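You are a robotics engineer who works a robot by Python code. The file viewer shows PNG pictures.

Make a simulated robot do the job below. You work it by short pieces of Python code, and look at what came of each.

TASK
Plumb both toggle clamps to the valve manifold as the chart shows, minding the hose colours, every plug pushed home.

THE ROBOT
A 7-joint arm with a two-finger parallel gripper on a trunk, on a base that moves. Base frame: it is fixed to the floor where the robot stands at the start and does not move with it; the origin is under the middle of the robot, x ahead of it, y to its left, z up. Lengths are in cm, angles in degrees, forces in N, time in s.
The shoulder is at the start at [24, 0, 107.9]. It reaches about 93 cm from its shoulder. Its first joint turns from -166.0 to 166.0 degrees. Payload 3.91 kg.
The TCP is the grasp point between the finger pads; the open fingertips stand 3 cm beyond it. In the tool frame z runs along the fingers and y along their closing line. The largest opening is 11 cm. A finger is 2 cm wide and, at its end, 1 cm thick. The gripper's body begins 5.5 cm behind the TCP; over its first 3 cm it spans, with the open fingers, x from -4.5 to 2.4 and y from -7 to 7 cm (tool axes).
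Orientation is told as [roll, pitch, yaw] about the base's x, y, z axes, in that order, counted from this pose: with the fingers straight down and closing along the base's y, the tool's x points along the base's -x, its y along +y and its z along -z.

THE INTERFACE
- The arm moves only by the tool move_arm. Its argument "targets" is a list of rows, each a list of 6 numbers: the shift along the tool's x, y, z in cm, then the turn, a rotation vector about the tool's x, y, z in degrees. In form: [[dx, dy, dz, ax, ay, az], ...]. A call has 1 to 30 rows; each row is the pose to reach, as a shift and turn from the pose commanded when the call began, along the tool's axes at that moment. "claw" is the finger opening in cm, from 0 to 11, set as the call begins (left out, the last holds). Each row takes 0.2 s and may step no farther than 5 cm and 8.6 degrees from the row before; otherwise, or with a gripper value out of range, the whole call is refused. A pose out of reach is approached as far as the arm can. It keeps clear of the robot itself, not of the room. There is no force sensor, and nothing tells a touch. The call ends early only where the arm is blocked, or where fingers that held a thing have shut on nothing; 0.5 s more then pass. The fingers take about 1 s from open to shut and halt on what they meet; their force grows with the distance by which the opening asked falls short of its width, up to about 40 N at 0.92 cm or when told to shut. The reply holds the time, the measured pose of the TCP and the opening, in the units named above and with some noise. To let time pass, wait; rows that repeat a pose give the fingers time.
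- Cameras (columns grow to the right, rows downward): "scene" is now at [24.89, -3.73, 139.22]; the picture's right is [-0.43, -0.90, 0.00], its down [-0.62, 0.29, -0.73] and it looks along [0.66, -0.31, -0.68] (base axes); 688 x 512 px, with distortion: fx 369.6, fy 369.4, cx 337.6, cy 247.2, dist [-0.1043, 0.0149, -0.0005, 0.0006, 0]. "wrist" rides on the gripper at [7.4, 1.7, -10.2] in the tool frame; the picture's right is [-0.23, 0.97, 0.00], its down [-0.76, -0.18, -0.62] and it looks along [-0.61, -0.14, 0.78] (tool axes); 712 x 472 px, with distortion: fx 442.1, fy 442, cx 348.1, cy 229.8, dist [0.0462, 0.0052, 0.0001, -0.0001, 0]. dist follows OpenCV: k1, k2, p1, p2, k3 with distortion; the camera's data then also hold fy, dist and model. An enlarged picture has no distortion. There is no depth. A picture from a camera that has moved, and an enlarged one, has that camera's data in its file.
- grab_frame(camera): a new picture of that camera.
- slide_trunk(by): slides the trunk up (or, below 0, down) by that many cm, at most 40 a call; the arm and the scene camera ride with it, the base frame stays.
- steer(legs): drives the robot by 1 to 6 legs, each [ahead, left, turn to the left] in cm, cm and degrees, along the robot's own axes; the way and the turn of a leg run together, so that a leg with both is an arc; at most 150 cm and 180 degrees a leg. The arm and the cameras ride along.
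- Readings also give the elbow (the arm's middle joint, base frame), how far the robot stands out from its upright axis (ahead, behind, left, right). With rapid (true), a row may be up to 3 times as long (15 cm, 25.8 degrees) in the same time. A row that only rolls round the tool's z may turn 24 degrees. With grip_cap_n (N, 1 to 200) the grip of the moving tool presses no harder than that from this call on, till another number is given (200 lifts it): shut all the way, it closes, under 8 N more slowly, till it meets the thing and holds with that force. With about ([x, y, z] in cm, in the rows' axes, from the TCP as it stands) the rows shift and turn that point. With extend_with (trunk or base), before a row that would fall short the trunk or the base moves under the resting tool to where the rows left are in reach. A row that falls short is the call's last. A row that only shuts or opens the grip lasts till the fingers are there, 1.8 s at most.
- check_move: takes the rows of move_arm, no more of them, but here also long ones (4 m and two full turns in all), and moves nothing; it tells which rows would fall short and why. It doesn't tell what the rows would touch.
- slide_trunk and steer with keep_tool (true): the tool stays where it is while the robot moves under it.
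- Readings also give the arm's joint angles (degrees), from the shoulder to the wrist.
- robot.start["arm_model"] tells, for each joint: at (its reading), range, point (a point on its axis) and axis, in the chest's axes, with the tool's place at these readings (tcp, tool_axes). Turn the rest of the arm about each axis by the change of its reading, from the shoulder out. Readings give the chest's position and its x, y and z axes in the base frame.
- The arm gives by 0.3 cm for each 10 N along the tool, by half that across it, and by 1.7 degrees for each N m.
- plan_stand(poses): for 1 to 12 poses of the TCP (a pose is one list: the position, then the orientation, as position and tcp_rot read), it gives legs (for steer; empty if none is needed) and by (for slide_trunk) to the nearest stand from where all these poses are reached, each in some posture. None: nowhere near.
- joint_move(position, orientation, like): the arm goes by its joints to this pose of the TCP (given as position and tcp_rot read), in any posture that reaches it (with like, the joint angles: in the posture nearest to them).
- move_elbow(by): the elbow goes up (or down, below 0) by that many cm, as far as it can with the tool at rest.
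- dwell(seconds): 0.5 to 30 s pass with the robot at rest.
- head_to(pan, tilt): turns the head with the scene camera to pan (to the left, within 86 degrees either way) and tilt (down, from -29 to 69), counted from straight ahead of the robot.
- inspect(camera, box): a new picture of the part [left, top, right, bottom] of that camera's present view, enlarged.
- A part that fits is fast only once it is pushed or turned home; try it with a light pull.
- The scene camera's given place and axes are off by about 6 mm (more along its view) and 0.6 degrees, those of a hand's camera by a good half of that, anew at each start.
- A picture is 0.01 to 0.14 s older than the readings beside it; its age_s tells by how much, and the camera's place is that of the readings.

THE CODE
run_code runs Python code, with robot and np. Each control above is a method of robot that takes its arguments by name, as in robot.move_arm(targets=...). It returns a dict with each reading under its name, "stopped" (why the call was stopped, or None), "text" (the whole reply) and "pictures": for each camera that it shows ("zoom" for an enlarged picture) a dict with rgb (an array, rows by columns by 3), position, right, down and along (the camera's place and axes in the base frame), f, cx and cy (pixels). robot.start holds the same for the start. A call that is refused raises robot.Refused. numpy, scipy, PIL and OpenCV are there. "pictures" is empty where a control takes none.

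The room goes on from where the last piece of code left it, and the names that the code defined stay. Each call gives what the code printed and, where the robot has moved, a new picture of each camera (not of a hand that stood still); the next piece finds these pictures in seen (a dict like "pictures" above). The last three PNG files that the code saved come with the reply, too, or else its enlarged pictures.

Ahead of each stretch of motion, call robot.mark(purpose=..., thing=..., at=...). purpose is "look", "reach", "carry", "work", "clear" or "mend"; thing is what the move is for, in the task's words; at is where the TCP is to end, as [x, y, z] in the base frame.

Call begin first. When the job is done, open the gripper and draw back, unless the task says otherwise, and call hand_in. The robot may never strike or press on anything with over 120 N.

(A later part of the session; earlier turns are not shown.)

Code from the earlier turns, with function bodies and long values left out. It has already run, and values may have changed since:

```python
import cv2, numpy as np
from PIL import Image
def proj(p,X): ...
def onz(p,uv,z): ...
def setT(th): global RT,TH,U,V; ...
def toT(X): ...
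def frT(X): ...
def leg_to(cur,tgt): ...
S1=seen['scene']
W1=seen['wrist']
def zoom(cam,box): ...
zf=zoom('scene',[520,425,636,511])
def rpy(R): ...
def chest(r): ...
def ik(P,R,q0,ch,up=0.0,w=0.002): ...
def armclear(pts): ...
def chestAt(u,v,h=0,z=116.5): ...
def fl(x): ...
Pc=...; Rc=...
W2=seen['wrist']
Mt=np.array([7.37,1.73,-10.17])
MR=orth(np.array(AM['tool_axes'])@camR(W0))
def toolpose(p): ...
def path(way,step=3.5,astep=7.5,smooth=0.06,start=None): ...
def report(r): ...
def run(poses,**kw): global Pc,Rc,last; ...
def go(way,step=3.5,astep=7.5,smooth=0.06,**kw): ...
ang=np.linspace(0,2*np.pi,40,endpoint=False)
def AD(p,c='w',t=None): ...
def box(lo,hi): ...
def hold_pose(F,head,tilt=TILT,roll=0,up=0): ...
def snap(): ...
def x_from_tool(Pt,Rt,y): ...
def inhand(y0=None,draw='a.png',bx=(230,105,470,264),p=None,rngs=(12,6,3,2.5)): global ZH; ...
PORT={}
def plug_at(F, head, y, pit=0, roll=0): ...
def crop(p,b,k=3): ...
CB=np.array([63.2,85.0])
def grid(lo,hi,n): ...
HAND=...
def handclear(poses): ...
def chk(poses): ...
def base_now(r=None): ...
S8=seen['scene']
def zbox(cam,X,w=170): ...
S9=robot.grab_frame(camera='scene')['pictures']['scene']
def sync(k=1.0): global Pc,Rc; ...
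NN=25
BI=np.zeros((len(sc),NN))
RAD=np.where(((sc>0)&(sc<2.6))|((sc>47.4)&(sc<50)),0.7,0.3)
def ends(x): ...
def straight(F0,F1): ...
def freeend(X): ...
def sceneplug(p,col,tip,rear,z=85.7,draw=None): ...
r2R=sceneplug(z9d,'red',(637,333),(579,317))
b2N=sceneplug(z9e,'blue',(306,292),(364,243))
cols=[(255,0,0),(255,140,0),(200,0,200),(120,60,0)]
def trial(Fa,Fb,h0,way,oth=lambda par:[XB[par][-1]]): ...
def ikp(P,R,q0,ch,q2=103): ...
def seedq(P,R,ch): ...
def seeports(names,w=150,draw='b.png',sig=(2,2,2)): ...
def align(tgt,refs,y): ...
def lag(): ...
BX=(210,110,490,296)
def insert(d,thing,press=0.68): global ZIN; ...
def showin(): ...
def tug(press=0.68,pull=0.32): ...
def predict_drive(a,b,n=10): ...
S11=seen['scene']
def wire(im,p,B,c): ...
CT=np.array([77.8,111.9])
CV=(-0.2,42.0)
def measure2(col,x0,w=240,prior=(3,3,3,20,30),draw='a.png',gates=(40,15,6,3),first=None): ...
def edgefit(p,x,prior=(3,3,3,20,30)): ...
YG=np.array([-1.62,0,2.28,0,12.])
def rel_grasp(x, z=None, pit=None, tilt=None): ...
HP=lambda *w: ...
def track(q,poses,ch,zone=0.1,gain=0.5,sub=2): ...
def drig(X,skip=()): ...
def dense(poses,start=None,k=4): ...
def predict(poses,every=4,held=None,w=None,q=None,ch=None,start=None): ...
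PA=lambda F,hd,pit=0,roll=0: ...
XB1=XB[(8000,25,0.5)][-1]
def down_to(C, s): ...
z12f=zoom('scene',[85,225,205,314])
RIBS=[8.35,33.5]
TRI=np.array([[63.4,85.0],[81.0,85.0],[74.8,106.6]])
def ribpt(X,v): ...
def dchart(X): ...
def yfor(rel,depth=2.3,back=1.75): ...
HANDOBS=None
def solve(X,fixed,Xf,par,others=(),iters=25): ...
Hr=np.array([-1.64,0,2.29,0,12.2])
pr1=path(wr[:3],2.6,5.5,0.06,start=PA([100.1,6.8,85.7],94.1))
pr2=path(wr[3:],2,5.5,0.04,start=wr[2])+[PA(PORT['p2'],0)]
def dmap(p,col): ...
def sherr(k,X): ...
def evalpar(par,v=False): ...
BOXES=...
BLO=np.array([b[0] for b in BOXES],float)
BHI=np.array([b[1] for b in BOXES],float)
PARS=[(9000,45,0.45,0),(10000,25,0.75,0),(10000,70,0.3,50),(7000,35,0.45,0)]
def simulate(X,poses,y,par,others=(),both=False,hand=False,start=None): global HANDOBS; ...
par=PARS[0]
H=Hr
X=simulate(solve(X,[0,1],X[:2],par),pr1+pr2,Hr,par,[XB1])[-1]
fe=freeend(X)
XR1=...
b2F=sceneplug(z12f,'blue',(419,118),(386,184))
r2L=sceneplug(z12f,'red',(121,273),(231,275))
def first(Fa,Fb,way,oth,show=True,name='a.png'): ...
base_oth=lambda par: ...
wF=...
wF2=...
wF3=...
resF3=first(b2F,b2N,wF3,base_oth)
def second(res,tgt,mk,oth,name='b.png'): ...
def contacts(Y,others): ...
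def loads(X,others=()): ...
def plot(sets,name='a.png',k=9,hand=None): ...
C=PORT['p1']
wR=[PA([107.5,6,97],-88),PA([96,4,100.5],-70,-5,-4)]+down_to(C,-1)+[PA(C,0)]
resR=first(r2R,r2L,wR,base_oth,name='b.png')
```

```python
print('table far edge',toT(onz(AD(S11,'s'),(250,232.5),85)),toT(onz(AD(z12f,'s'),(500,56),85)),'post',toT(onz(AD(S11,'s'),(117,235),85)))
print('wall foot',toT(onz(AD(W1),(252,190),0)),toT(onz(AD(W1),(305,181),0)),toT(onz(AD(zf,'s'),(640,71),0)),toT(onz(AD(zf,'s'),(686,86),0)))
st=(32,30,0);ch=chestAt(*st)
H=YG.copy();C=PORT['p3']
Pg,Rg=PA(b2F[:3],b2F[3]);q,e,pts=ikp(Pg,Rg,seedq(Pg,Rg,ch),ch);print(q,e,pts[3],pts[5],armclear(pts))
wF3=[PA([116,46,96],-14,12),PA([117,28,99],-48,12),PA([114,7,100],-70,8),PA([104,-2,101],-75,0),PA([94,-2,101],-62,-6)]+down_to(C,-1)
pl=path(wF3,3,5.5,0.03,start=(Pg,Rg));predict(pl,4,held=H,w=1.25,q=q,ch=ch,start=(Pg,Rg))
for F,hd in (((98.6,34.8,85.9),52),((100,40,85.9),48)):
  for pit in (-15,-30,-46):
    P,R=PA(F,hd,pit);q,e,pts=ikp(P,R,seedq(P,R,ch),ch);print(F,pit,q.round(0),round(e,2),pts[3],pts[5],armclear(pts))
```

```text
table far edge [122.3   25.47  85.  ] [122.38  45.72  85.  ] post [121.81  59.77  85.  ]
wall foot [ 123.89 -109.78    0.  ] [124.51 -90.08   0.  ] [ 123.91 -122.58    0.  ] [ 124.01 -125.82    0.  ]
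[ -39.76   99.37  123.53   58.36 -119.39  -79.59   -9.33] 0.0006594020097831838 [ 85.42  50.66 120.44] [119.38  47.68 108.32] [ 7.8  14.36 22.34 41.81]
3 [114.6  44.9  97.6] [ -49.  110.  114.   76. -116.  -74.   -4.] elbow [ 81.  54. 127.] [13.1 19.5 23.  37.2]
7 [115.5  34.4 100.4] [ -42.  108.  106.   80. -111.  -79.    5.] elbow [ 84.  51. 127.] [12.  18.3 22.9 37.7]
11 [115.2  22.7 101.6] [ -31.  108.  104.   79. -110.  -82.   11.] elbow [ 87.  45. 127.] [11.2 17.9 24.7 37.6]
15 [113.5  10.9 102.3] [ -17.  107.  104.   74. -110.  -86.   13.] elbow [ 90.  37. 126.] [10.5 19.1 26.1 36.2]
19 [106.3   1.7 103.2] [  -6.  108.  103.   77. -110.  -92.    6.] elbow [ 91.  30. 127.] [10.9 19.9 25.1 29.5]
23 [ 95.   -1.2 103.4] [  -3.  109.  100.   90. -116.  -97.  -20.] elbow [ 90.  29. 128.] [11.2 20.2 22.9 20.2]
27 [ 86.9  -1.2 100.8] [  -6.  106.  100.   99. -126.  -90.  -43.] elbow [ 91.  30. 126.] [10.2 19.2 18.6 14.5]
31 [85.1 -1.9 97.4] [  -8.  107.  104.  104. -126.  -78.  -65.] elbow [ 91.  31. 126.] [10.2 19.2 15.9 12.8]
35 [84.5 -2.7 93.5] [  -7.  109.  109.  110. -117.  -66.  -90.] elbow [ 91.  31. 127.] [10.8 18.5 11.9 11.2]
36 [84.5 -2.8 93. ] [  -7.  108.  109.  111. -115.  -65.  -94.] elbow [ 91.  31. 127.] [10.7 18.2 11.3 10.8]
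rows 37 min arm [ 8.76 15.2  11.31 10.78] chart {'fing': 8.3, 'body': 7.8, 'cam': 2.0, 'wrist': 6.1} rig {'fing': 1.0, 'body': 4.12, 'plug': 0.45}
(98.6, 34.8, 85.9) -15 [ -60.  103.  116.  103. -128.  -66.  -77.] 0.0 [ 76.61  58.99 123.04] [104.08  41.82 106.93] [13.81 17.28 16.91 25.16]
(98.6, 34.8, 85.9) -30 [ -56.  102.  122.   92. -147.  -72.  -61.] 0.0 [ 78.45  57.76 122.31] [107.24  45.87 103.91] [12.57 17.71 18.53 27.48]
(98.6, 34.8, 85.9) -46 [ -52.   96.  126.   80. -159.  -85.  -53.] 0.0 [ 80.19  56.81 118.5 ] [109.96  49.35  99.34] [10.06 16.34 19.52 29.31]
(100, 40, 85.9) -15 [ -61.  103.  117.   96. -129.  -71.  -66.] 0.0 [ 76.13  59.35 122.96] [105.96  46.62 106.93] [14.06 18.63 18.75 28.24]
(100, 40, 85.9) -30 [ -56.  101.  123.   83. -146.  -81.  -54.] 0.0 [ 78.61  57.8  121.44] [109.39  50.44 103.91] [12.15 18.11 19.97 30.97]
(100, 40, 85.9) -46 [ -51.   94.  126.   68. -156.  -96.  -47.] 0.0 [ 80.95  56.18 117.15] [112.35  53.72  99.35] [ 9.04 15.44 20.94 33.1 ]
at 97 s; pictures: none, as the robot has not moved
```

```python
im=W2['rgb'].copy()
for z,c in ((0,(255,255,0)),(25,(255,0,0))):
    uv=proj(W2,np.c_[15.1+34*np.cos(ang),-27.7+34*np.sin(ang),z+0*ang]@RT.T)
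    for a in uv:
        if abs(a).max()<2000: cv2.circle(im,(int(a[0]),int(a[1])),2,c,-1)
Image.fromarray(im[:300,:300]).resize((900,900),Image.BICUBIC).save('a.png')
print('left leg foot',toT(onz(AD(S8,'s'),(243,370),0)),toT(onz(AD(S9,'s'),(167,417),0)),toT(onz(AD(S1,'s'),(156,427),0)))
Image.fromarray(S8['rgb'][200:420,100:330]).resize((920,880),Image.BICUBIC).save('b.png')
for F in ((116.2,47.7,85.7),(121,60,85.7),(121,75,85.7),(121,90,85.7)):
    P,R=plug_at(F,0,yfor(5,2.6,1.6));print(F,robot.plan_stand(poses=[fl(np.r_[P,rpy(R)])])['text'])
for st in [(30,5,0),(30,15,15),(30,18,20),(32,20,10),(32,15,25)]:
    ch=chestAt(*st);print(st)
    for n,(P,R) in dict(F=plug_at(b2F[:3],0,yfor(5,2.6,1.6)),p3=plug_at(PORT['p3']-[2,0,0],0,yfor(5,2.6,1.6),0,10),N=PA((98.6,34.8,85.9),52,-32),LO=PA(PORT['LO']-[2,0,0],0),r2R=PA(r2R[:3],-90),p1=PA(PORT['p1']-[2,0,0],0),L=PA((100,40,85.9),48,-32),LS=PA(PORT['LS']-[2,0,0],0)).items():
        q,e,pts=ikp(P,R,seedq(P,R,ch),ch);print('   %4s'%n,q.round(0),round(e,2),pts[3].round(0),armclear(pts).round(1))
```

```text
left leg foot [57.7 57.5  0. ] [57.06 57.52  0.  ] [56.97 57.81  0.  ]
(116.2, 47.7, 85.7) legs: [[7.5, 15.0, 0.0]]
by: 0.0
(121, 60, 85.7) legs: [[37.5, 97.5, 0.0]]
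by: 0.0
(121, 75, 85.7) legs: [[37.5, 97.5, 0.0]]
by: 0.0
(121, 90, 85.7) legs: [[37.5, 97.5, 0.0]]
by: 0.0
(30, 5, 0)
      F [ -39.   86.  114.   11. -110.  -83.   29.] 3.19 [ 84.  25. 113.] [ 1.7  6.  14.5 36. ]
     p3 [-45. 103. 102. 135. -96. -83. -88.] 0.0 [ 81.  27. 124.] [10.7 11.3  8.5 10. ]
      N [ -57.   92.  126.   46. -142. -104.  -33.] 0.0 [ 76.  34. 116.] [ 4.4  3.4  8.3 27.8]
     LO [ -87.  103.  103.  127. -101.  -82.  -37.] 0.0 [ 60.  40. 124.] [21.8 11.4  5.2 10.3]
    r2R [-39. 103. 115.  94. -94. -74.  38.] 0.0 [ 83.  25. 123.] [ 9.8 12.6 16.7 29.9]
     p1 [ -64.  103.  102.  134. -103.  -77.  -65.] 0.0 [ 73.  35. 124.] [13.1  8.9  8.  10.3]
      L [ -44.   87.  147.   16. -155. -115.  -14.] 1.0 [ 81.  28. 111.] [ 0.6  3.3 11.9 30.4]
     LS [ -79.  103.  102.  131. -101.  -80.  -48.] 0.0 [ 64.  39. 124.] [18.4  9.6  5.9 10.3]
(30, 15, 15)
      F [ -26.   96.  124.   45. -120.  -76.    3.] 0.0 [ 82.  43. 118.] [ 6.3  7.9 16.9 39.4]
     p3 [  -1.  103.  103.  118. -102.  -81.  -98.] 0.0 [ 88.  28. 124.] [ 9.6 14.7  9.5 10. ]
      N [ -41.   99.  124.   75. -148.  -85.  -51.] 0.0 [ 76.  49. 120.] [10.  10.3 12.9 27.8]
     LO [ -49.  103.  102.  132. -103.  -77.  -64.] 0.0 [ 72.  51. 124.] [14.8  8.8  7.7 10.3]
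    r2R [  -3.  103.  118.   84. -101.  -75.   28.] 0.0 [ 88.  29. 123.] [ 9.1 15.  19.8 29.9]
     p1 [ -20.  103.  103.  125. -106.  -73.  -84.] 0.0 [ 84.  39. 124.] [10.2 13.1 10.9 10.3]
      L [ -38.   96.  125.   62. -146.  -94.  -43.] 0.0 [ 77.  48. 118.] [ 8.   9.1 14.1 31.3]
     LS [ -38.  103.  102.  131. -104.  -76.  -73.] 0.0 [ 77.  47. 124.] [11.8 10.1  9.4 10.3]
(30, 18, 20)
      F [ -20.   98.  124.   51. -119.  -75.   -4.] 0.0 [ 82.  47. 119.] [ 7.2 10.  18.2 39.4]
     p3 [  12.  103.  105.  110. -104.  -81.  -98.] 0.0 [ 88.  28. 124.] [ 9.6 14.7  9.5 10. ]
      N [ -33.  100.  124.   79. -150.  -81.  -55.] 0.0 [ 77.  53. 121.] [11.4 13.3 15.1 27.8]
     LO [ -35.  103.  102.  131. -104.  -76.  -70.] 0.0 [ 75.  53. 124.] [13.7  9.7  8.8 10.3]
    r2R [  10.  103.  120.   78. -105.  -75.   28.] 0.0 [ 88.  29. 123.] [ 9.  15.  19.9 29.9]
     p1 [  -6.  103.  103.  120. -108.  -72.  -87.] 0.0 [ 86.  39. 124.] [10.  14.  10.9 10.3]
      L [ -31.   98.  125.   68. -148.  -90.  -47.] 0.0 [ 77.  52. 119.] [10.1 12.7 16.4 31.3]
     LS [ -24.  103.  102.  128. -105.  -74.  -78.] 0.0 [ 80.  48. 124.] [11.1 11.3 10.3 10.3]
(32, 20, 10)
      F [ -36.  100.  123.   60. -118.  -73.   -5.] 0.0 [ 83.  48. 121.] [ 8.2 11.8 19.1 39.4]
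     p3 [  -1.  103.  104.  118. -103.  -81. -103.] 0.0 [ 91.  27. 124.] [ 9.  16.3  9.8 10. ]
      N [ -48.  101.  123.   85. -148.  -80.  -55.] 0.0 [ 77.  53. 121.] [11.  13.7 15.4 27.8]
     LO [ -51.  103.  102.  136. -102.  -76.  -71.] 0.0 [ 76.  53. 124.] [13.   9.8  8.9 10.3]
    r2R [  -6.  103.  117.   88. -100.  -75.   23.] 0.0 [ 91.  31. 123.] [ 8.6 16.9 21.6 29.9]
     p1 [ -20.  103.  103.  127. -106.  -72.  -91.] 0.0 [ 88.  39. 124.] [ 9.4 15.3 10.9 10.3]
      L [ -47.   99.  124.   74. -146.  -89.  -47.] 0.0 [ 78.  53. 120.] [ 9.9 13.2 16.8 31.3]
     LS [ -39.  103.  102.  134. -104.  -74.  -80.] 0.0 [ 81.  49. 124.] [10.6 11.7 10.6 10.3]
(32, 15, 25)
      F [ -17.   99.  124.   54. -119.  -74.   -4.] 0.0 [ 82.  47. 120.] [ 7.6 10.6 18.5 39.4]
     p3 [  15.  103.  104.  113. -104.  -81. -100.] 0.0 [ 89.  28. 124.] [ 9.4 15.3  9.6 10. ]
      N [ -30.  100.  124.   81. -149.  -81.  -55.] 0.0 [ 77.  53. 121.] [11.2 13.3 15.1 27.8]
     LO [ -33.  103.  102.  133. -103.  -76.  -70.] 0.0 [ 75.  53. 124.] [13.5  9.7  8.8 10.3]
    r2R [  12.  103.  119.   82. -103.  -75.   26.] 0.0 [ 89.  30. 123.] [ 8.8 15.7 20.6 29.9]
     p1 [  -3.  103.  103.  123. -107.  -72.  -88.] 0.0 [ 86.  39. 124.] [ 9.8 14.4 10.9 10.3]
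      L [ -29.   98.  125.   70. -147.  -90.  -47.] 0.0 [ 77.  52. 120.] [ 9.9 12.7 16.4 31.3]
     LS [ -22.  103.  102.  131. -105.  -74.  -79.] 0.0 [ 80.  48. 124.] [11.  11.4 10.4 10.3]
at 97 s; pictures: scene, wrist, a.png, b.png
```

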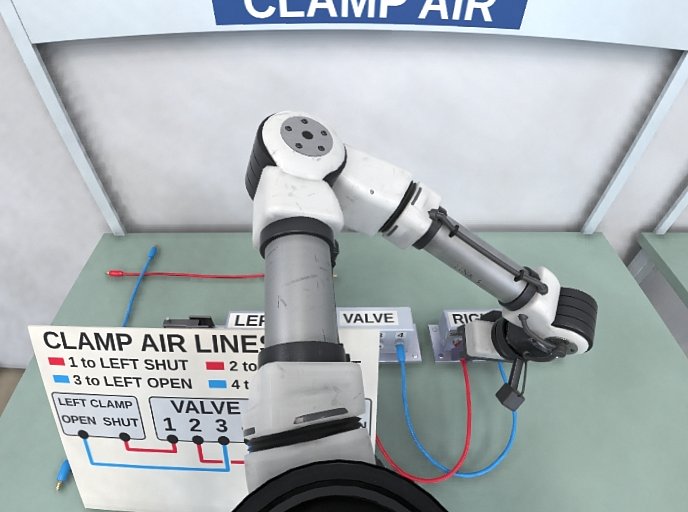

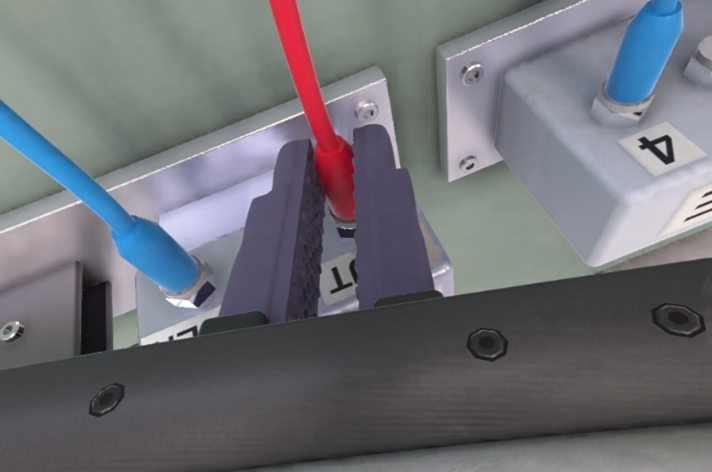

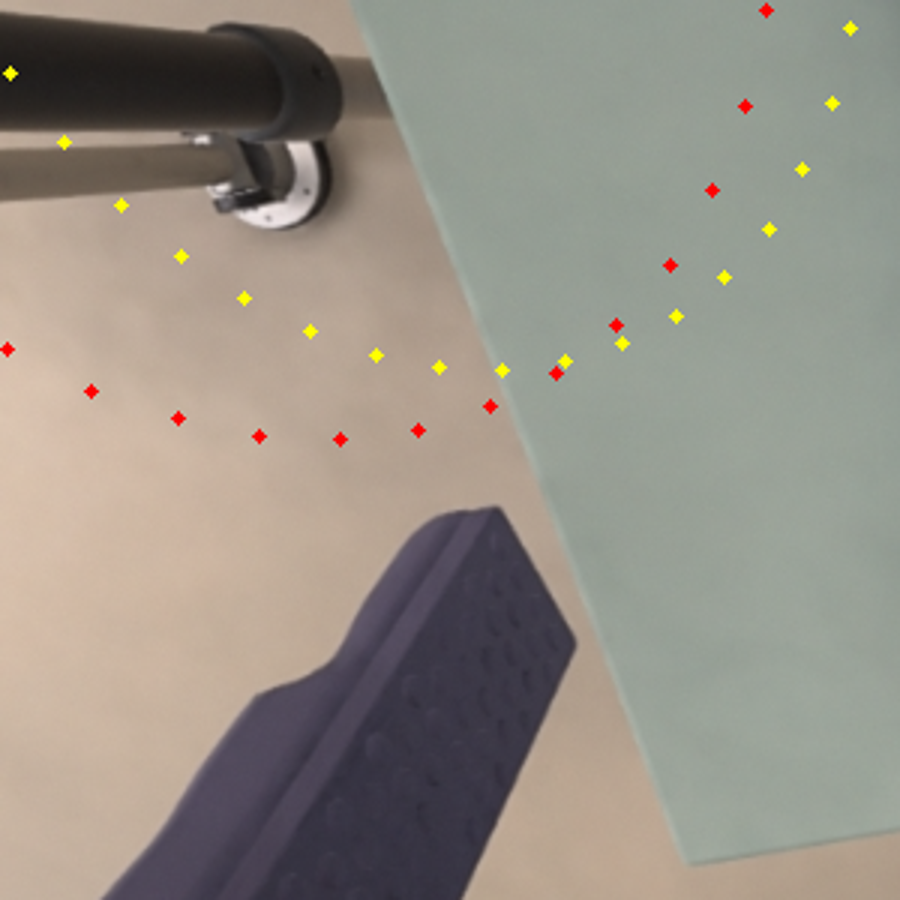

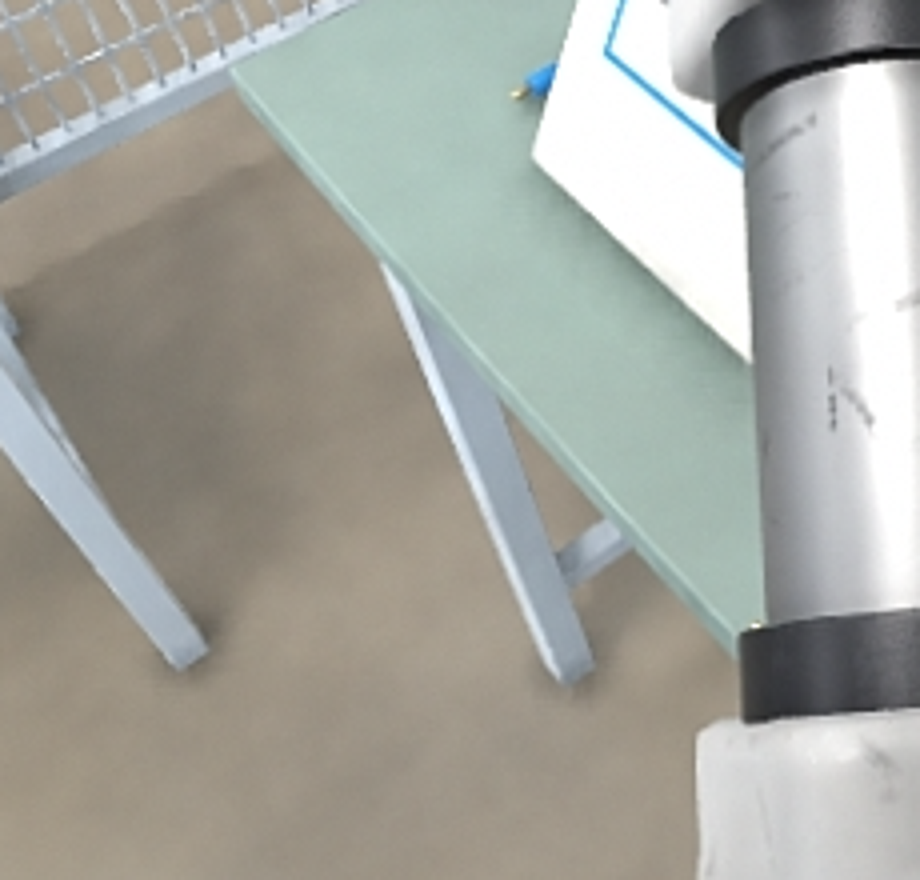

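```python
Pn,Rn=hold_pose([99,10,103],0,5)
robot.mark(purpose='clear',thing='red hose plug in RIGHT SHUT',at=fl(Pc-Rc[:,2]*6))
run([(Pc+U*0.26,Rc)],claw=3.2)
Image.fromarray(zoom('wrist',BX)['rgb']).save('a.png')
pl=path([(Pc-Rc[:,2]*5+frT([0.5,0.5,1]),Rc),hold_pose([90,-12,101],0,-5,5),(Pn,Rn)],3.5,6,0.04);predict(pl,3);chk(pl)
robot.mark(purpose='reach',thing='blue hose plug for valve port 3',at=fl(hold_pose(b2F,0,5)[0]))
run(pl)
predict_drive((30,5,0),(33,17,22),4)
```

```text
t 98.0 stopped None tcpT [ 84.88 -17.5   92.58] err [ 0.1  -0.14 -0.02] [-0.07 -0.14  0.27] w 3.25
   q [-12.5, 107.0, 107.6, 129.2, -81.9, -87.0, -114.3] elbowT [ 88.46   8.93 126.03] chest [ 43.88   5.12 116.42] clear [10.75 13.68 12.38 21.42]
2 [ 85.1 -16.3  99.8] [ -22.  108.   93.  130.  -92.  -91. -106.] elbow [ 87.  14. 127.] [11.9 16.3 14.3 19.2]
5 [ 89.5  -9.2 103.8] [ -41.  104.   84.  127. -101.  -90.  -86.] elbow [ 83.  25. 126.] [11.7 14.6 16.3 15.7]
8 [ 93.2  -0.3 104.7] [ -54.  101.   82.  122. -103.  -93.  -69.] elbow [ 78.  31. 124.] [11.6 12.1 14.8 16.7]
11 [ 97.    8.5 105.5] [ -62.  100.   82.  113. -106.  -96.  -52.] elbow [ 74.  35. 123.] [12.  11.8 13.9 21.4]
12 [ 97.6  10.  105.6] [ -63.  101.   83.  111. -106.  -96.  -49.] elbow [ 73.  35. 124.] [12.6 12.2 14.1 22.2]
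rows 13 min arm [11.22 11.46 12.91 15.27] chart {'fing': 12.2, 'body': 9.5, 'cam': 5.3, 'wrist': 10.1} rig {'fing': 0.63, 'body': 5.54}
every row is in reach
t 101.1 stopped None tcpT [ 97.88   9.86 105.58] err [ 0.26 -0.14 -0.01] [-0.2   0.2   0.12] w 3.25
   q [-62.7, 100.2, 82.8, 109.9, -106.2, -96.5, -49.1] elbowT [ 73.8   34.56 123.36] chest [ 43.9    5.11 116.45] clear [12.15 11.83 14.01 22.5 ]
[30.75  8.    5.5 ] [ -52.  101.   83.  113. -107.  -95.  -57.] 0.00 [ 77.  38. 124.] [11.8 12.1 15.5 22.2]
[31.5 11.  11. ] [ -40.  102.   84.  113. -108.  -93.  -63.] 0.00 [ 80.  41. 125.] [11.4 12.8 17.2 22.2]
[32.25 14.   16.5 ] [ -27.  103.   85.  111. -109.  -92.  -69.] 0.00 [ 83.  42. 125.] [11.  14.1 18.9 22.2]
[33. 17. 22.] [ -14.  104.   86.  108. -109.  -91.  -73.] 0.00 [ 86.  43. 125.] [10.7 15.6 20.3 22.2]
at 101 s; pictures: scene, wrist, a.png
```

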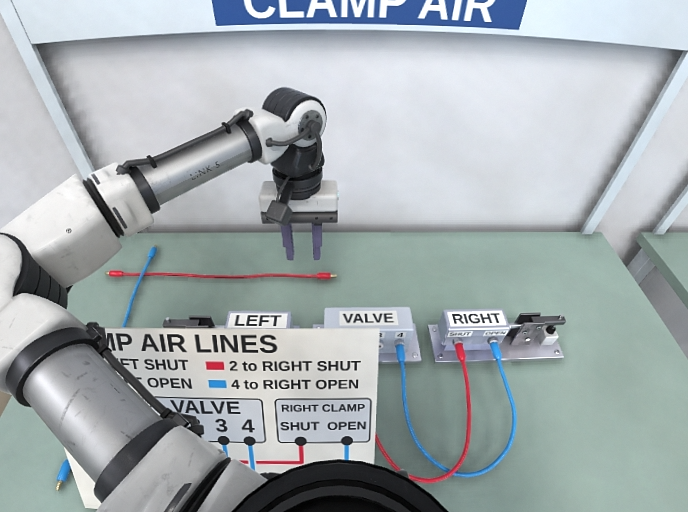

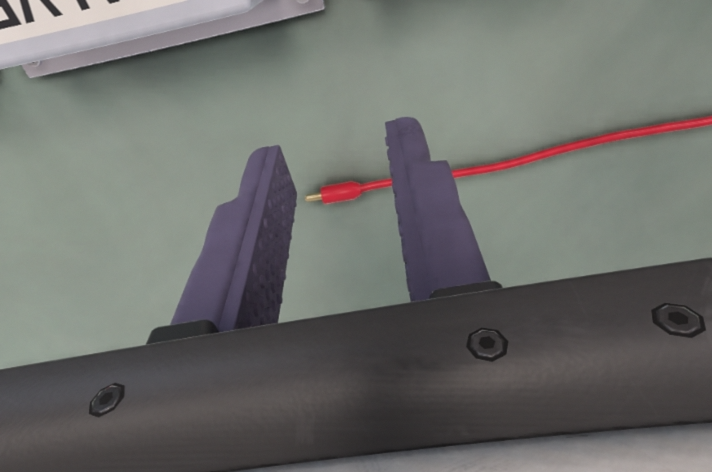

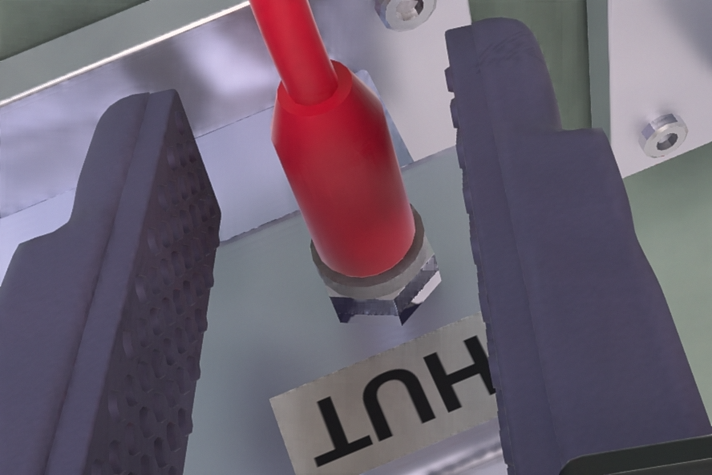

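```python
S16=seen['scene'];z16=zoom('scene',[370,295,530,414])
r2R,_=measure2('red',r2R,w=150,draw=None,prior=(3,3,.05,20,1))
b=frT((33,17,0))
last=robot.steer(legs=[leg_to(base_now(),(b[0],b[1],-18.3+22))]);sync();report(last);print(last['robot x, y, heading'])
```

```text
colour [107.65   5.54  85.59 -90.97   0.07] edge [107.58   5.58  85.7  -90.88  -0.3 ] mad 0.20 
   in tool [-11.56  -4.3   18.92 -90.86  -0.53] camTCP-cmd [ 0.17 -0.08 -0.01]
t 103.0 stopped None tcpT [ 93.56  47.89 105.56] err [ 0.06 -0.01 -0.01] [ 0.   -0.1   0.03] w 3.25
   q [-62.6, 100.3, 82.8, 110.0, -106.1, -96.5, -49.2] elbowT [ 61.66  61.23 123.37] chest [ 45.84  22.44 116.56] clear [21.09 22.08 19.23 19.55]
[36.54, 5.93, 4.3]
at 103 s; pictures: scene, wrist, 269_zoom.png, 271_zoom.png
```

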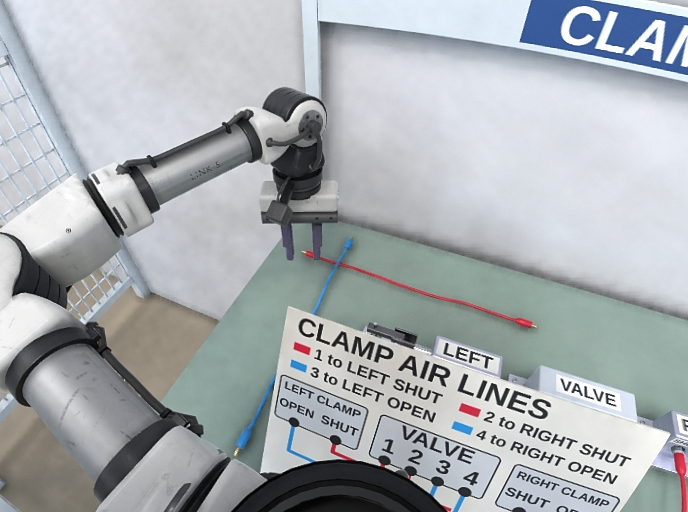

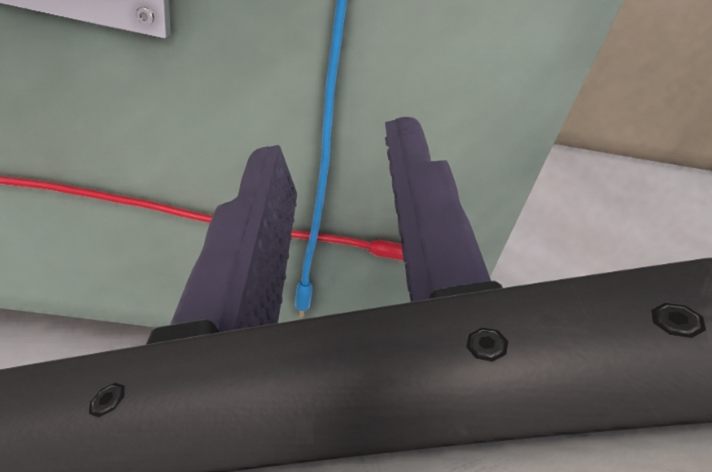

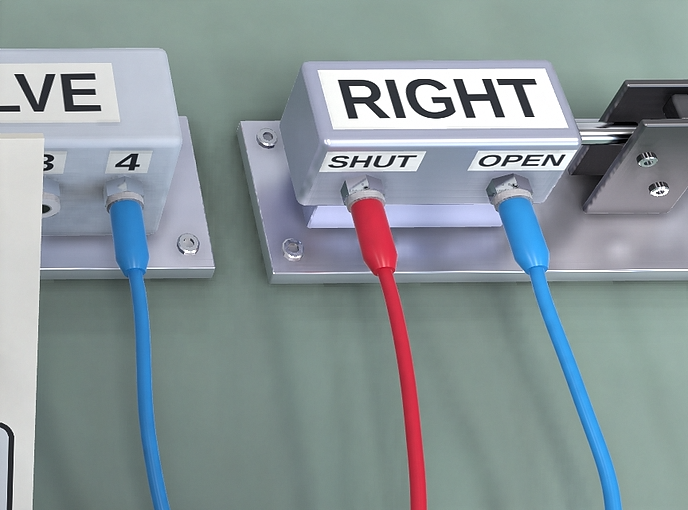

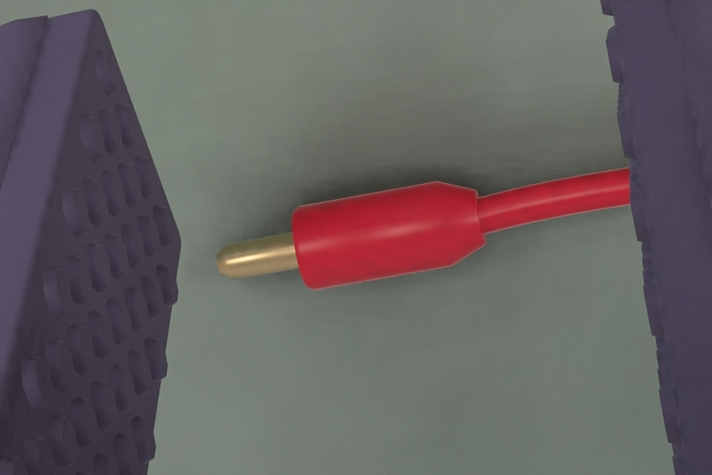

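```python
S17=seen['scene']
xF,_=measure2('blue',b2F,w=130,prior=(3,3,.1,20,3),gates=(30,15,6,3))
def wallclear(poses): return round(124-max(toT(np.vstack(list(HAND.values()))@R.T+P)[:,0].max() for P,R in poses),1)
yy=yfor(5,2.52,1.63)
Ph,Rh=plug_at([xF[0],xF[1],88.2],xF[3],yy)
pl=path([(Ph+frT([-2,0,5]),Rh),(Ph,Rh)],3.2,6);predict(pl+[(Ph-[0,0,2.5],Rh)],2);print(wallclear(pl));chk(pl)
```

```text
colour [116.17  47.61  85.62   1.7   -3.61] edge [116.09  47.61  85.7    1.69  -4.04] mad 0.23 
   in tool [-22.44  -9.14  17.92 -21.41   0.83] camTCP-cmd [-0.06  0.01  0.01]
1 [ 97.5  47.8 103.5] [ -57.   99.   86.  104. -103.  -95.  -44.] elbow [ 65.  61. 123.] [19.2 20.4 18.9 22.3]
3 [102.7  47.7 100.8] [ -48.   97.   90.   94. -100.  -94.  -36.] elbow [ 70.  59. 121.] [16.  18.6 18.6 26.9]
5 [108.   47.6  98.1] [-40.  95.  92.  82. -97. -93. -26.] elbow [ 75.  57. 119.] [12.4 16.2 18.2 31.9]
7 [112.9  47.6  94.8] [-32.  92.  95.  69. -95. -91. -17.] elbow [ 79.  53. 117.] [ 8.5 12.7 18.4 36.8]
9 [114.7  47.6  90.7] [-28.  88.  96.  62. -93. -88. -14.] elbow [ 81.  52. 115.] [ 6.1 10.7 18.5 39. ]
10 [114.7  47.6  88.2] [-27.  86.  98.  62. -92. -87. -13.] elbow [ 81.  51. 114.] [ 5.4 10.2 18.3 39.2]
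rows 11 min arm [ 5.39 10.16 18.18 20.28] chart {'fing': 16.6, 'body': 15.1, 'cam': 9.8, 'wrist': 14.5} rig {'fing': 13.64, 'body': 18.21}
2.2
every row is in reach
at 103 s; pictures: scene, wrist, a.png
```

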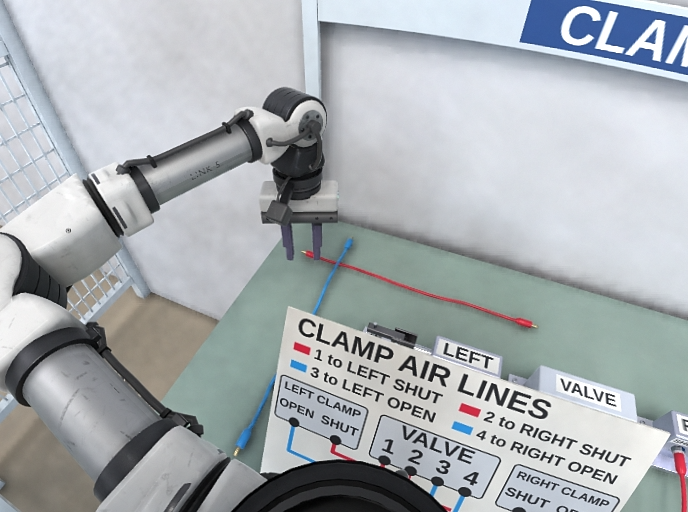

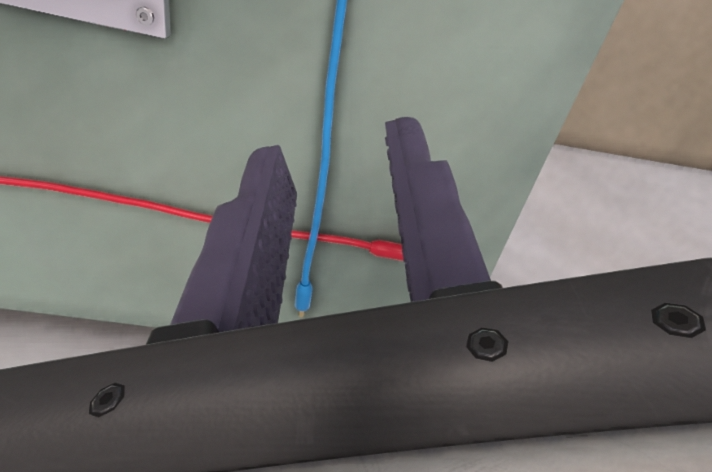

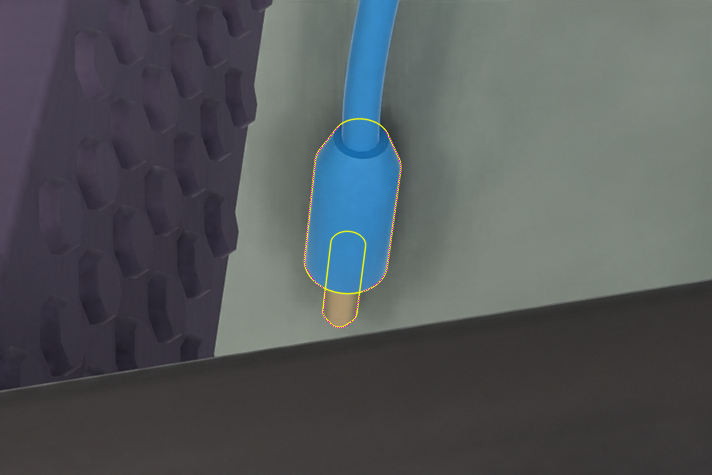

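```python
last=robot.move_elbow(by=10);report(last)
predict(pl+[(Ph-[0,0,2.5],Rh)],3)
run(pl)
xF,_=measure2('blue',xF)
Image.fromarray(zoom('scene',[260,90,480,330])['rgb']).save('b.png')
```

```text
t 104.2 stopped None tcpT [ 93.56  47.92 105.56] err [ 0.06  0.03 -0.01] [ 0.   -0.1   0.03] w 3.25
   q [-63.0, 117.5, 94.9, 110.0, -118.5, -80.5, -42.7] elbowT [ 60.9   58.06 132.79] chest [ 45.85  22.46 116.58] clear [22.21 25.36 21.13 19.55]
2 [100.1  47.8 102.2] [ -52.  106.   95.   99. -108.  -87.  -38.] elbow [ 67.  59. 126.] [18.8 20.8 19.9 24.5]
5 [108.   47.6  98.1] [ -39.  100.   99.   82. -104.  -87.  -25.] elbow [ 75.  56. 122.] [13.6 17.4 19.1 31.9]
8 [114.1  47.6  92.1] [ -28.   94.  103.   65. -100.  -85.  -14.] elbow [ 80.  52. 118.] [ 7.9 12.1 18.8 38.3]
10 [114.7  47.6  88.2] [-26.  90. 104.  62. -98. -82. -13.] elbow [ 81.  51. 116.] [ 6.1 10.7 18.6 39.2]
rows 11 min arm [ 6.14 10.7  18.59 20.28] chart {'fing': 16.6, 'body': 15.1, 'cam': 9.8, 'wrist': 14.5} rig {'fing': 13.64, 'body': 18.21}
t 106.8 stopped None tcpT [114.76  47.56  90.76] err [ 0.08 -0.    0.05] [ 0.2  -0.09 -0.1 ] w 3.25
   q [-26.6, 93.0, 104.2, 62.3, -100.3, -83.8, -13.2] elbowT [ 81.35  51.59 117.45] chest [ 45.84  22.44 116.52] clear [ 7.09 11.41 18.89 39.07]
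colour [116.31  47.67  85.62   1.67  -2.81] edge [116.21  47.69  85.79   1.48  -5.25] mad 0.17 
   in tool [-1.9   0.07  4.83 -0.1  -0.3 ] camTCP-cmd [ 0.05 -0.01  0.05]
at 107 s; pictures: scene, wrist, a.png, b.png
```

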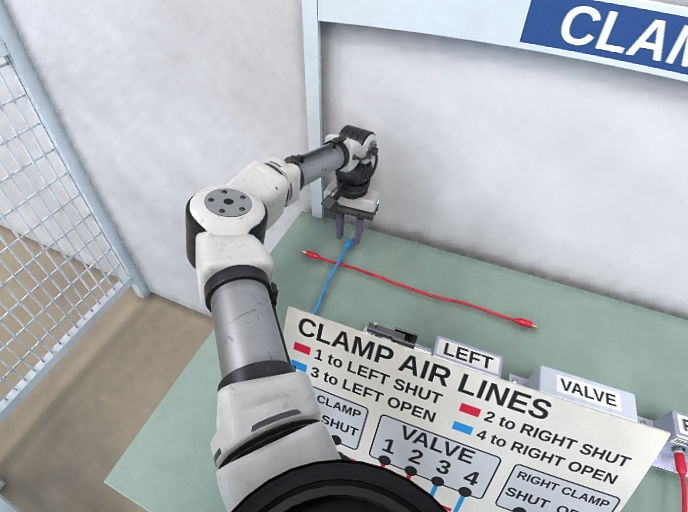

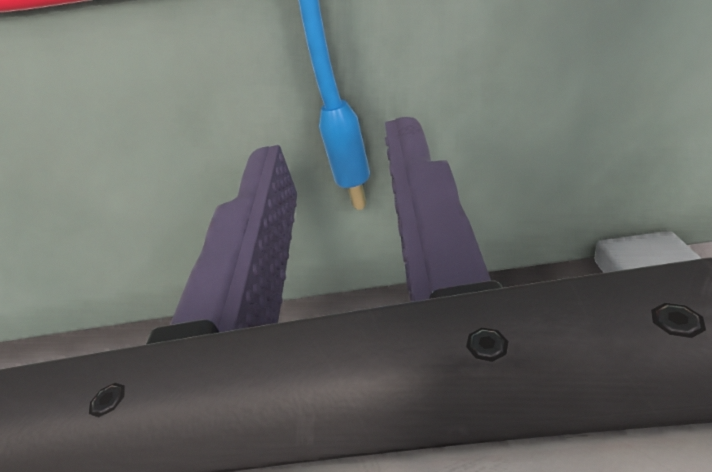

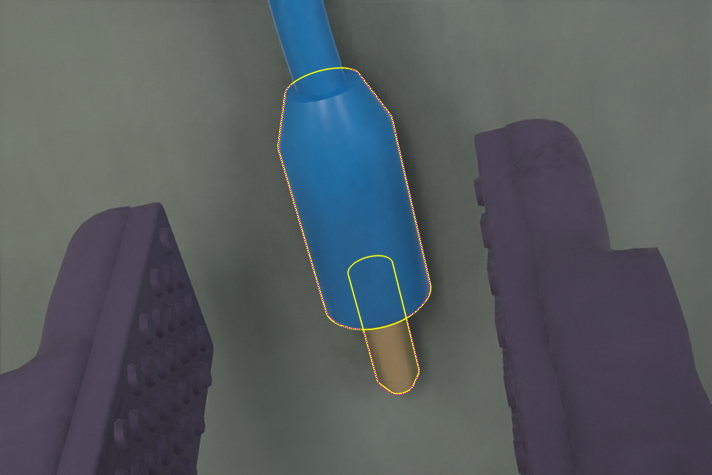

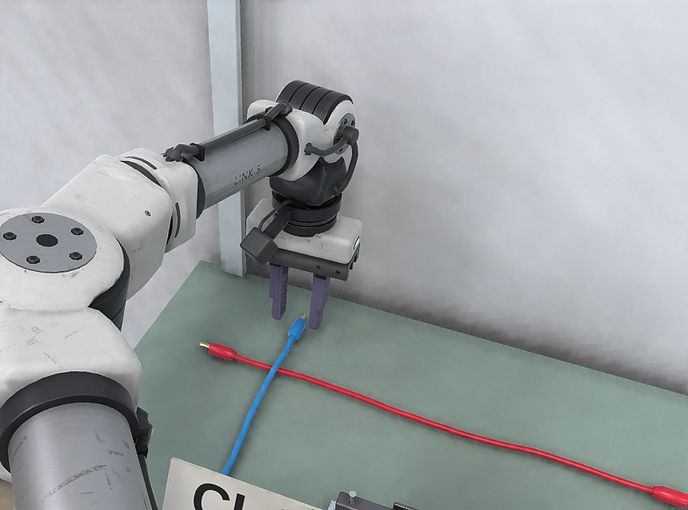

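```python
Pt,Rt=toolpose(snap());yy=yfor(1.5,2.4,1.63)
P,R=plug_at([116.25,47.68,85.74],1.55,yy,-4);P=P+Pc-Pt;print(toT(P))
go([(P,R)],step=1.8)
xF,yF=measure2('blue',xF)
```

```text
[114.8   47.66  88.19]
t 107.8 stopped None tcpT [114.83  47.69  88.29] err [0.03 0.03 0.1 ] [ 0.   -0.1   0.05] w 3.25
   q [-25.9, 90.6, 104.6, 60.4, -99.0, -82.9, -12.4] elbowT [ 81.42  50.88 115.84] chest [ 45.83  22.44 116.52] clear [ 5.98 10.57 18.71 39.49]
colour [116.29  47.71  85.65   1.79  -2.76] edge [116.22  47.73  85.75   1.63  -4.78] mad 0.18 
   in tool [-1.67 -0.06  2.38 -0.06  0.56] camTCP-cmd [-0.02  0.08  0.09]
at 108 s; pictures: scene, wrist, a.png
```

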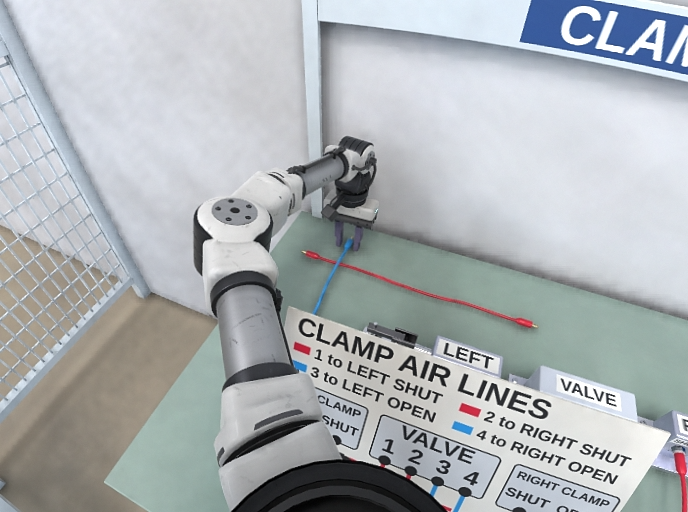

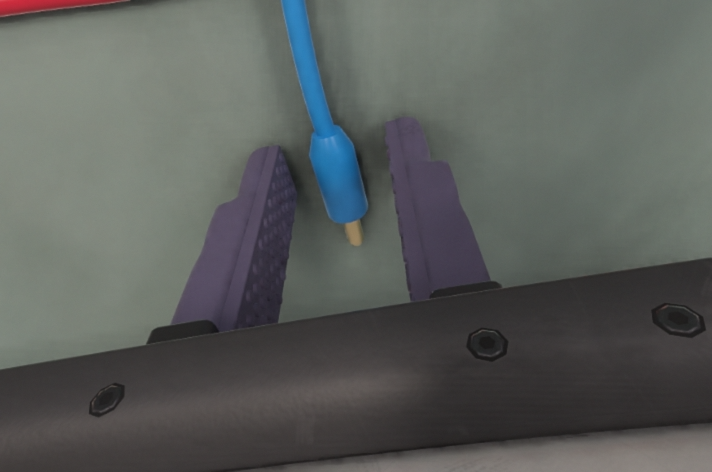

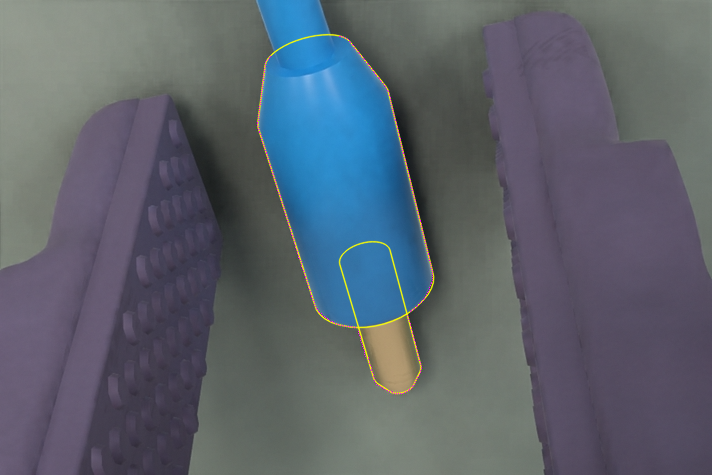

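```python
run([(Pc,Rc)],claw=0)
Y0=np.array([-1.69,0,2.41,0,1.3]);H=Y0.copy();y=inhand(bx=BX);sync()
C=PORT['p3'];RL=12
wF=[PA([115.5,47,97],-12,8),PA([116,28,100],-48,10),PA([114,7,100.5],-70,6),PA([104,-2,101],-75,0),PA([94,-2,101],-62,-6),PA(C+[-0.3,0.5,8],-45,-15,0)]
wFd=[PA(C+[-2.1,0,3.6],-18,-12,RL-3),PA(C+[-2.1,0,1.2],-3,-4,RL),PA(C+[-1.85,0,0],0,0,RL)]
q0,e,_=ik(Pc,Rc,np.array(last['joint angles']),chest(last));q0,e,pts=ikp(Pc,Rc,q0,chest(last),110);print(q0,pts[3])
pl=path(wF,3.2,5.5,0.04);q1=predict(pl,4,held=H,q=q0);print(wallclear(pl));chk(pl)
pd=path(wFd,2,5.5,0.04,start=wF[-1]);predict(pd,2,held=H,q=q1,start=wF[-1])
for a in pd: print(toT(a[0]),handclear([a]))
resF=first(np.r_[xF[:3],1.6],b2N,wF+wFd+[PA(C,0,0,RL)],base_oth,name='b.png')
```

```text
t 108.8 stopped None tcpT [114.83  47.7   88.29] err [0.03 0.04 0.1 ] [ 0.   -0.1   0.05] w 1.26
   q [-25.9, 90.6, 104.6, 60.4, -99.0, -82.9, -12.4] elbowT [ 81.42  50.88 115.84] chest [ 45.83  22.44 116.52] clear [ 5.98 10.57 18.71 39.49]
plug [116.32  47.8   85.63   2.31  -0.81] in tool [-1.78 -0.    2.48  0.61  4.52] mad 0.40 100 17 sd [0.06 0.01 0.06 0.55 3.33]
[ -20.85  101.29  125.72   60.49 -120.4   -71.63   -8.35] [ 82.92  48.8  121.55]
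3 [113.8  46.1  98.2] [ -33.  110.  113.   78. -115.  -68.   -2.] elbow [ 77.  53. 127.] [14.4 18.6 20.8 34.9]
7 [114.2  36.2 101. ] [ -30.  108.  103.   84. -111.  -71.    7.] elbow [ 79.  51. 127.] [13.5 17.6 20.3 35. ]
11 [114.3  24.2 102.3] [ -19.  108.  101.   85. -111.  -74.   14.] elbow [ 83.  47. 127.] [12.3 16.6 21.7 35.6]
15 [113.3  11.7 102.7] [  -5.  108.  101.   81. -111.  -77.   16.] elbow [ 87.  39. 127.] [11.3 17.6 24.2 35.2]
19 [105.8   2.  103.3] [   4.  109.   99.   88. -109.  -82.    6.] elbow [ 89.  34. 128.] [11.4 19.  24.  28.4]
23 [ 93.9  -0.8 103.3] [   7.  108.   94.  103. -110.  -89.  -23.] elbow [ 89.  32. 128.] [11.5 19.3 21.1 17.8]
27 [ 86.5  -1.6 101.2] [  11.  108.   96.  108. -117.  -90.  -47.] elbow [ 89.  30. 127.] [11.1 19.2 16.3 12.3]
rows 28 min arm [ 9.53 13.67 16.33 12.28] chart {'fing': 9.4, 'body': 7.4, 'cam': 5.2, 'wrist': 7.2} rig {'fing': 4.37, 'body': 12.02, 'plug': 4.12}
2.9
every row is in reach
1 [ 85.8  -1.9 100. ] [  12.  108.   98.  109. -117.  -87.  -57.] elbow [ 90.  29. 127.] [11.1 19.2 15.1 11.5]
3 [84.9 -2.4 98.3] [  14.  108.  101.  110. -116.  -85.  -69.] elbow [ 90.  28. 127.] [11.  18.8 13.6 10.8]
5 [84.2 -2.8 96.5] [  15.  108.  103.  111. -114.  -83.  -81.] elbow [ 90.  27. 127.] [10.9 18.1 12.2 10.5]
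7 [83.9 -3.1 94.8] [  17.  108.  106.  113. -110.  -80.  -94.] elbow [ 90.  26. 127.] [10.9 17.4 10.6 10.1]
9 [84.  -3.3 92.9] [  18.  108.  108.  114. -105.  -78. -104.] elbow [ 90.  26. 127.] [10.8 16.5  8.9  9.6]
rows 10 min arm [10.79 16.47  8.89  9.57] chart {'fing': 8.4, 'body': 6.8, 'cam': 0.4, 'wrist': 4.7} rig {'fing': 0.98, 'body': 4.09, 'plug': 0.45}
[ 86.26  -1.7  100.82] {'fing': 9.5, 'body': 7.6, 'cam': 4.6, 'wrist': 7.0}
[85.82 -1.93 99.97] {'fing': 9.9, 'body': 8.0, 'cam': 3.3, 'wrist': 6.4}
[85.39 -2.17 99.11] {'fing': 10.1, 'body': 8.2, 'cam': 2.0, 'wrist': 5.9}
[84.95 -2.41 98.26] {'fing': 9.6, 'body': 8.1, 'cam': 0.7, 'wrist': 5.7}
[84.51 -2.64 97.41] {'fing': 9.1, 'body': 8.0, 'cam': 0.5, 'wrist': 5.7}
[84.17 -2.85 96.54] {'fing': 8.8, 'body': 7.8, 'cam': 0.6, 'wrist': 5.7}
[84.05 -2.98 95.66] {'fing': 8.6, 'body': 7.5, 'cam': 0.6, 'wrist': 5.3}
[83.94 -3.11 94.77] {'fing': 8.5, 'body': 7.2, 'cam': 1.0, 'wrist': 5.3}
[83.91 -3.22 93.62] {'fing': 8.4, 'body': 6.8, 'cam': 1.7, 'wrist': 5.1}
[83.97 -3.26 92.85] {'fing': 8.4, 'body': 6.8, 'cam': 2.0, 'wrist': 4.7}
(9000, 45, 0.45, 0) [ 98.61  34.76  85.82  52.22 -29.87] max load 0.0
(10000, 25, 0.75, 0) [ 98.93  34.87  86.32  50.41 -28.24] max load 0.0
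(10000, 70, 0.3, 50) [ 98.52  34.77  85.78  52.96 -28.95] max load 0.0
(7000, 35, 0.45, 0) [ 98.6   34.8   85.82  52.46 -29.85] max load 0.0
at 109 s; pictures: scene, wrist, a.png, b.png
```

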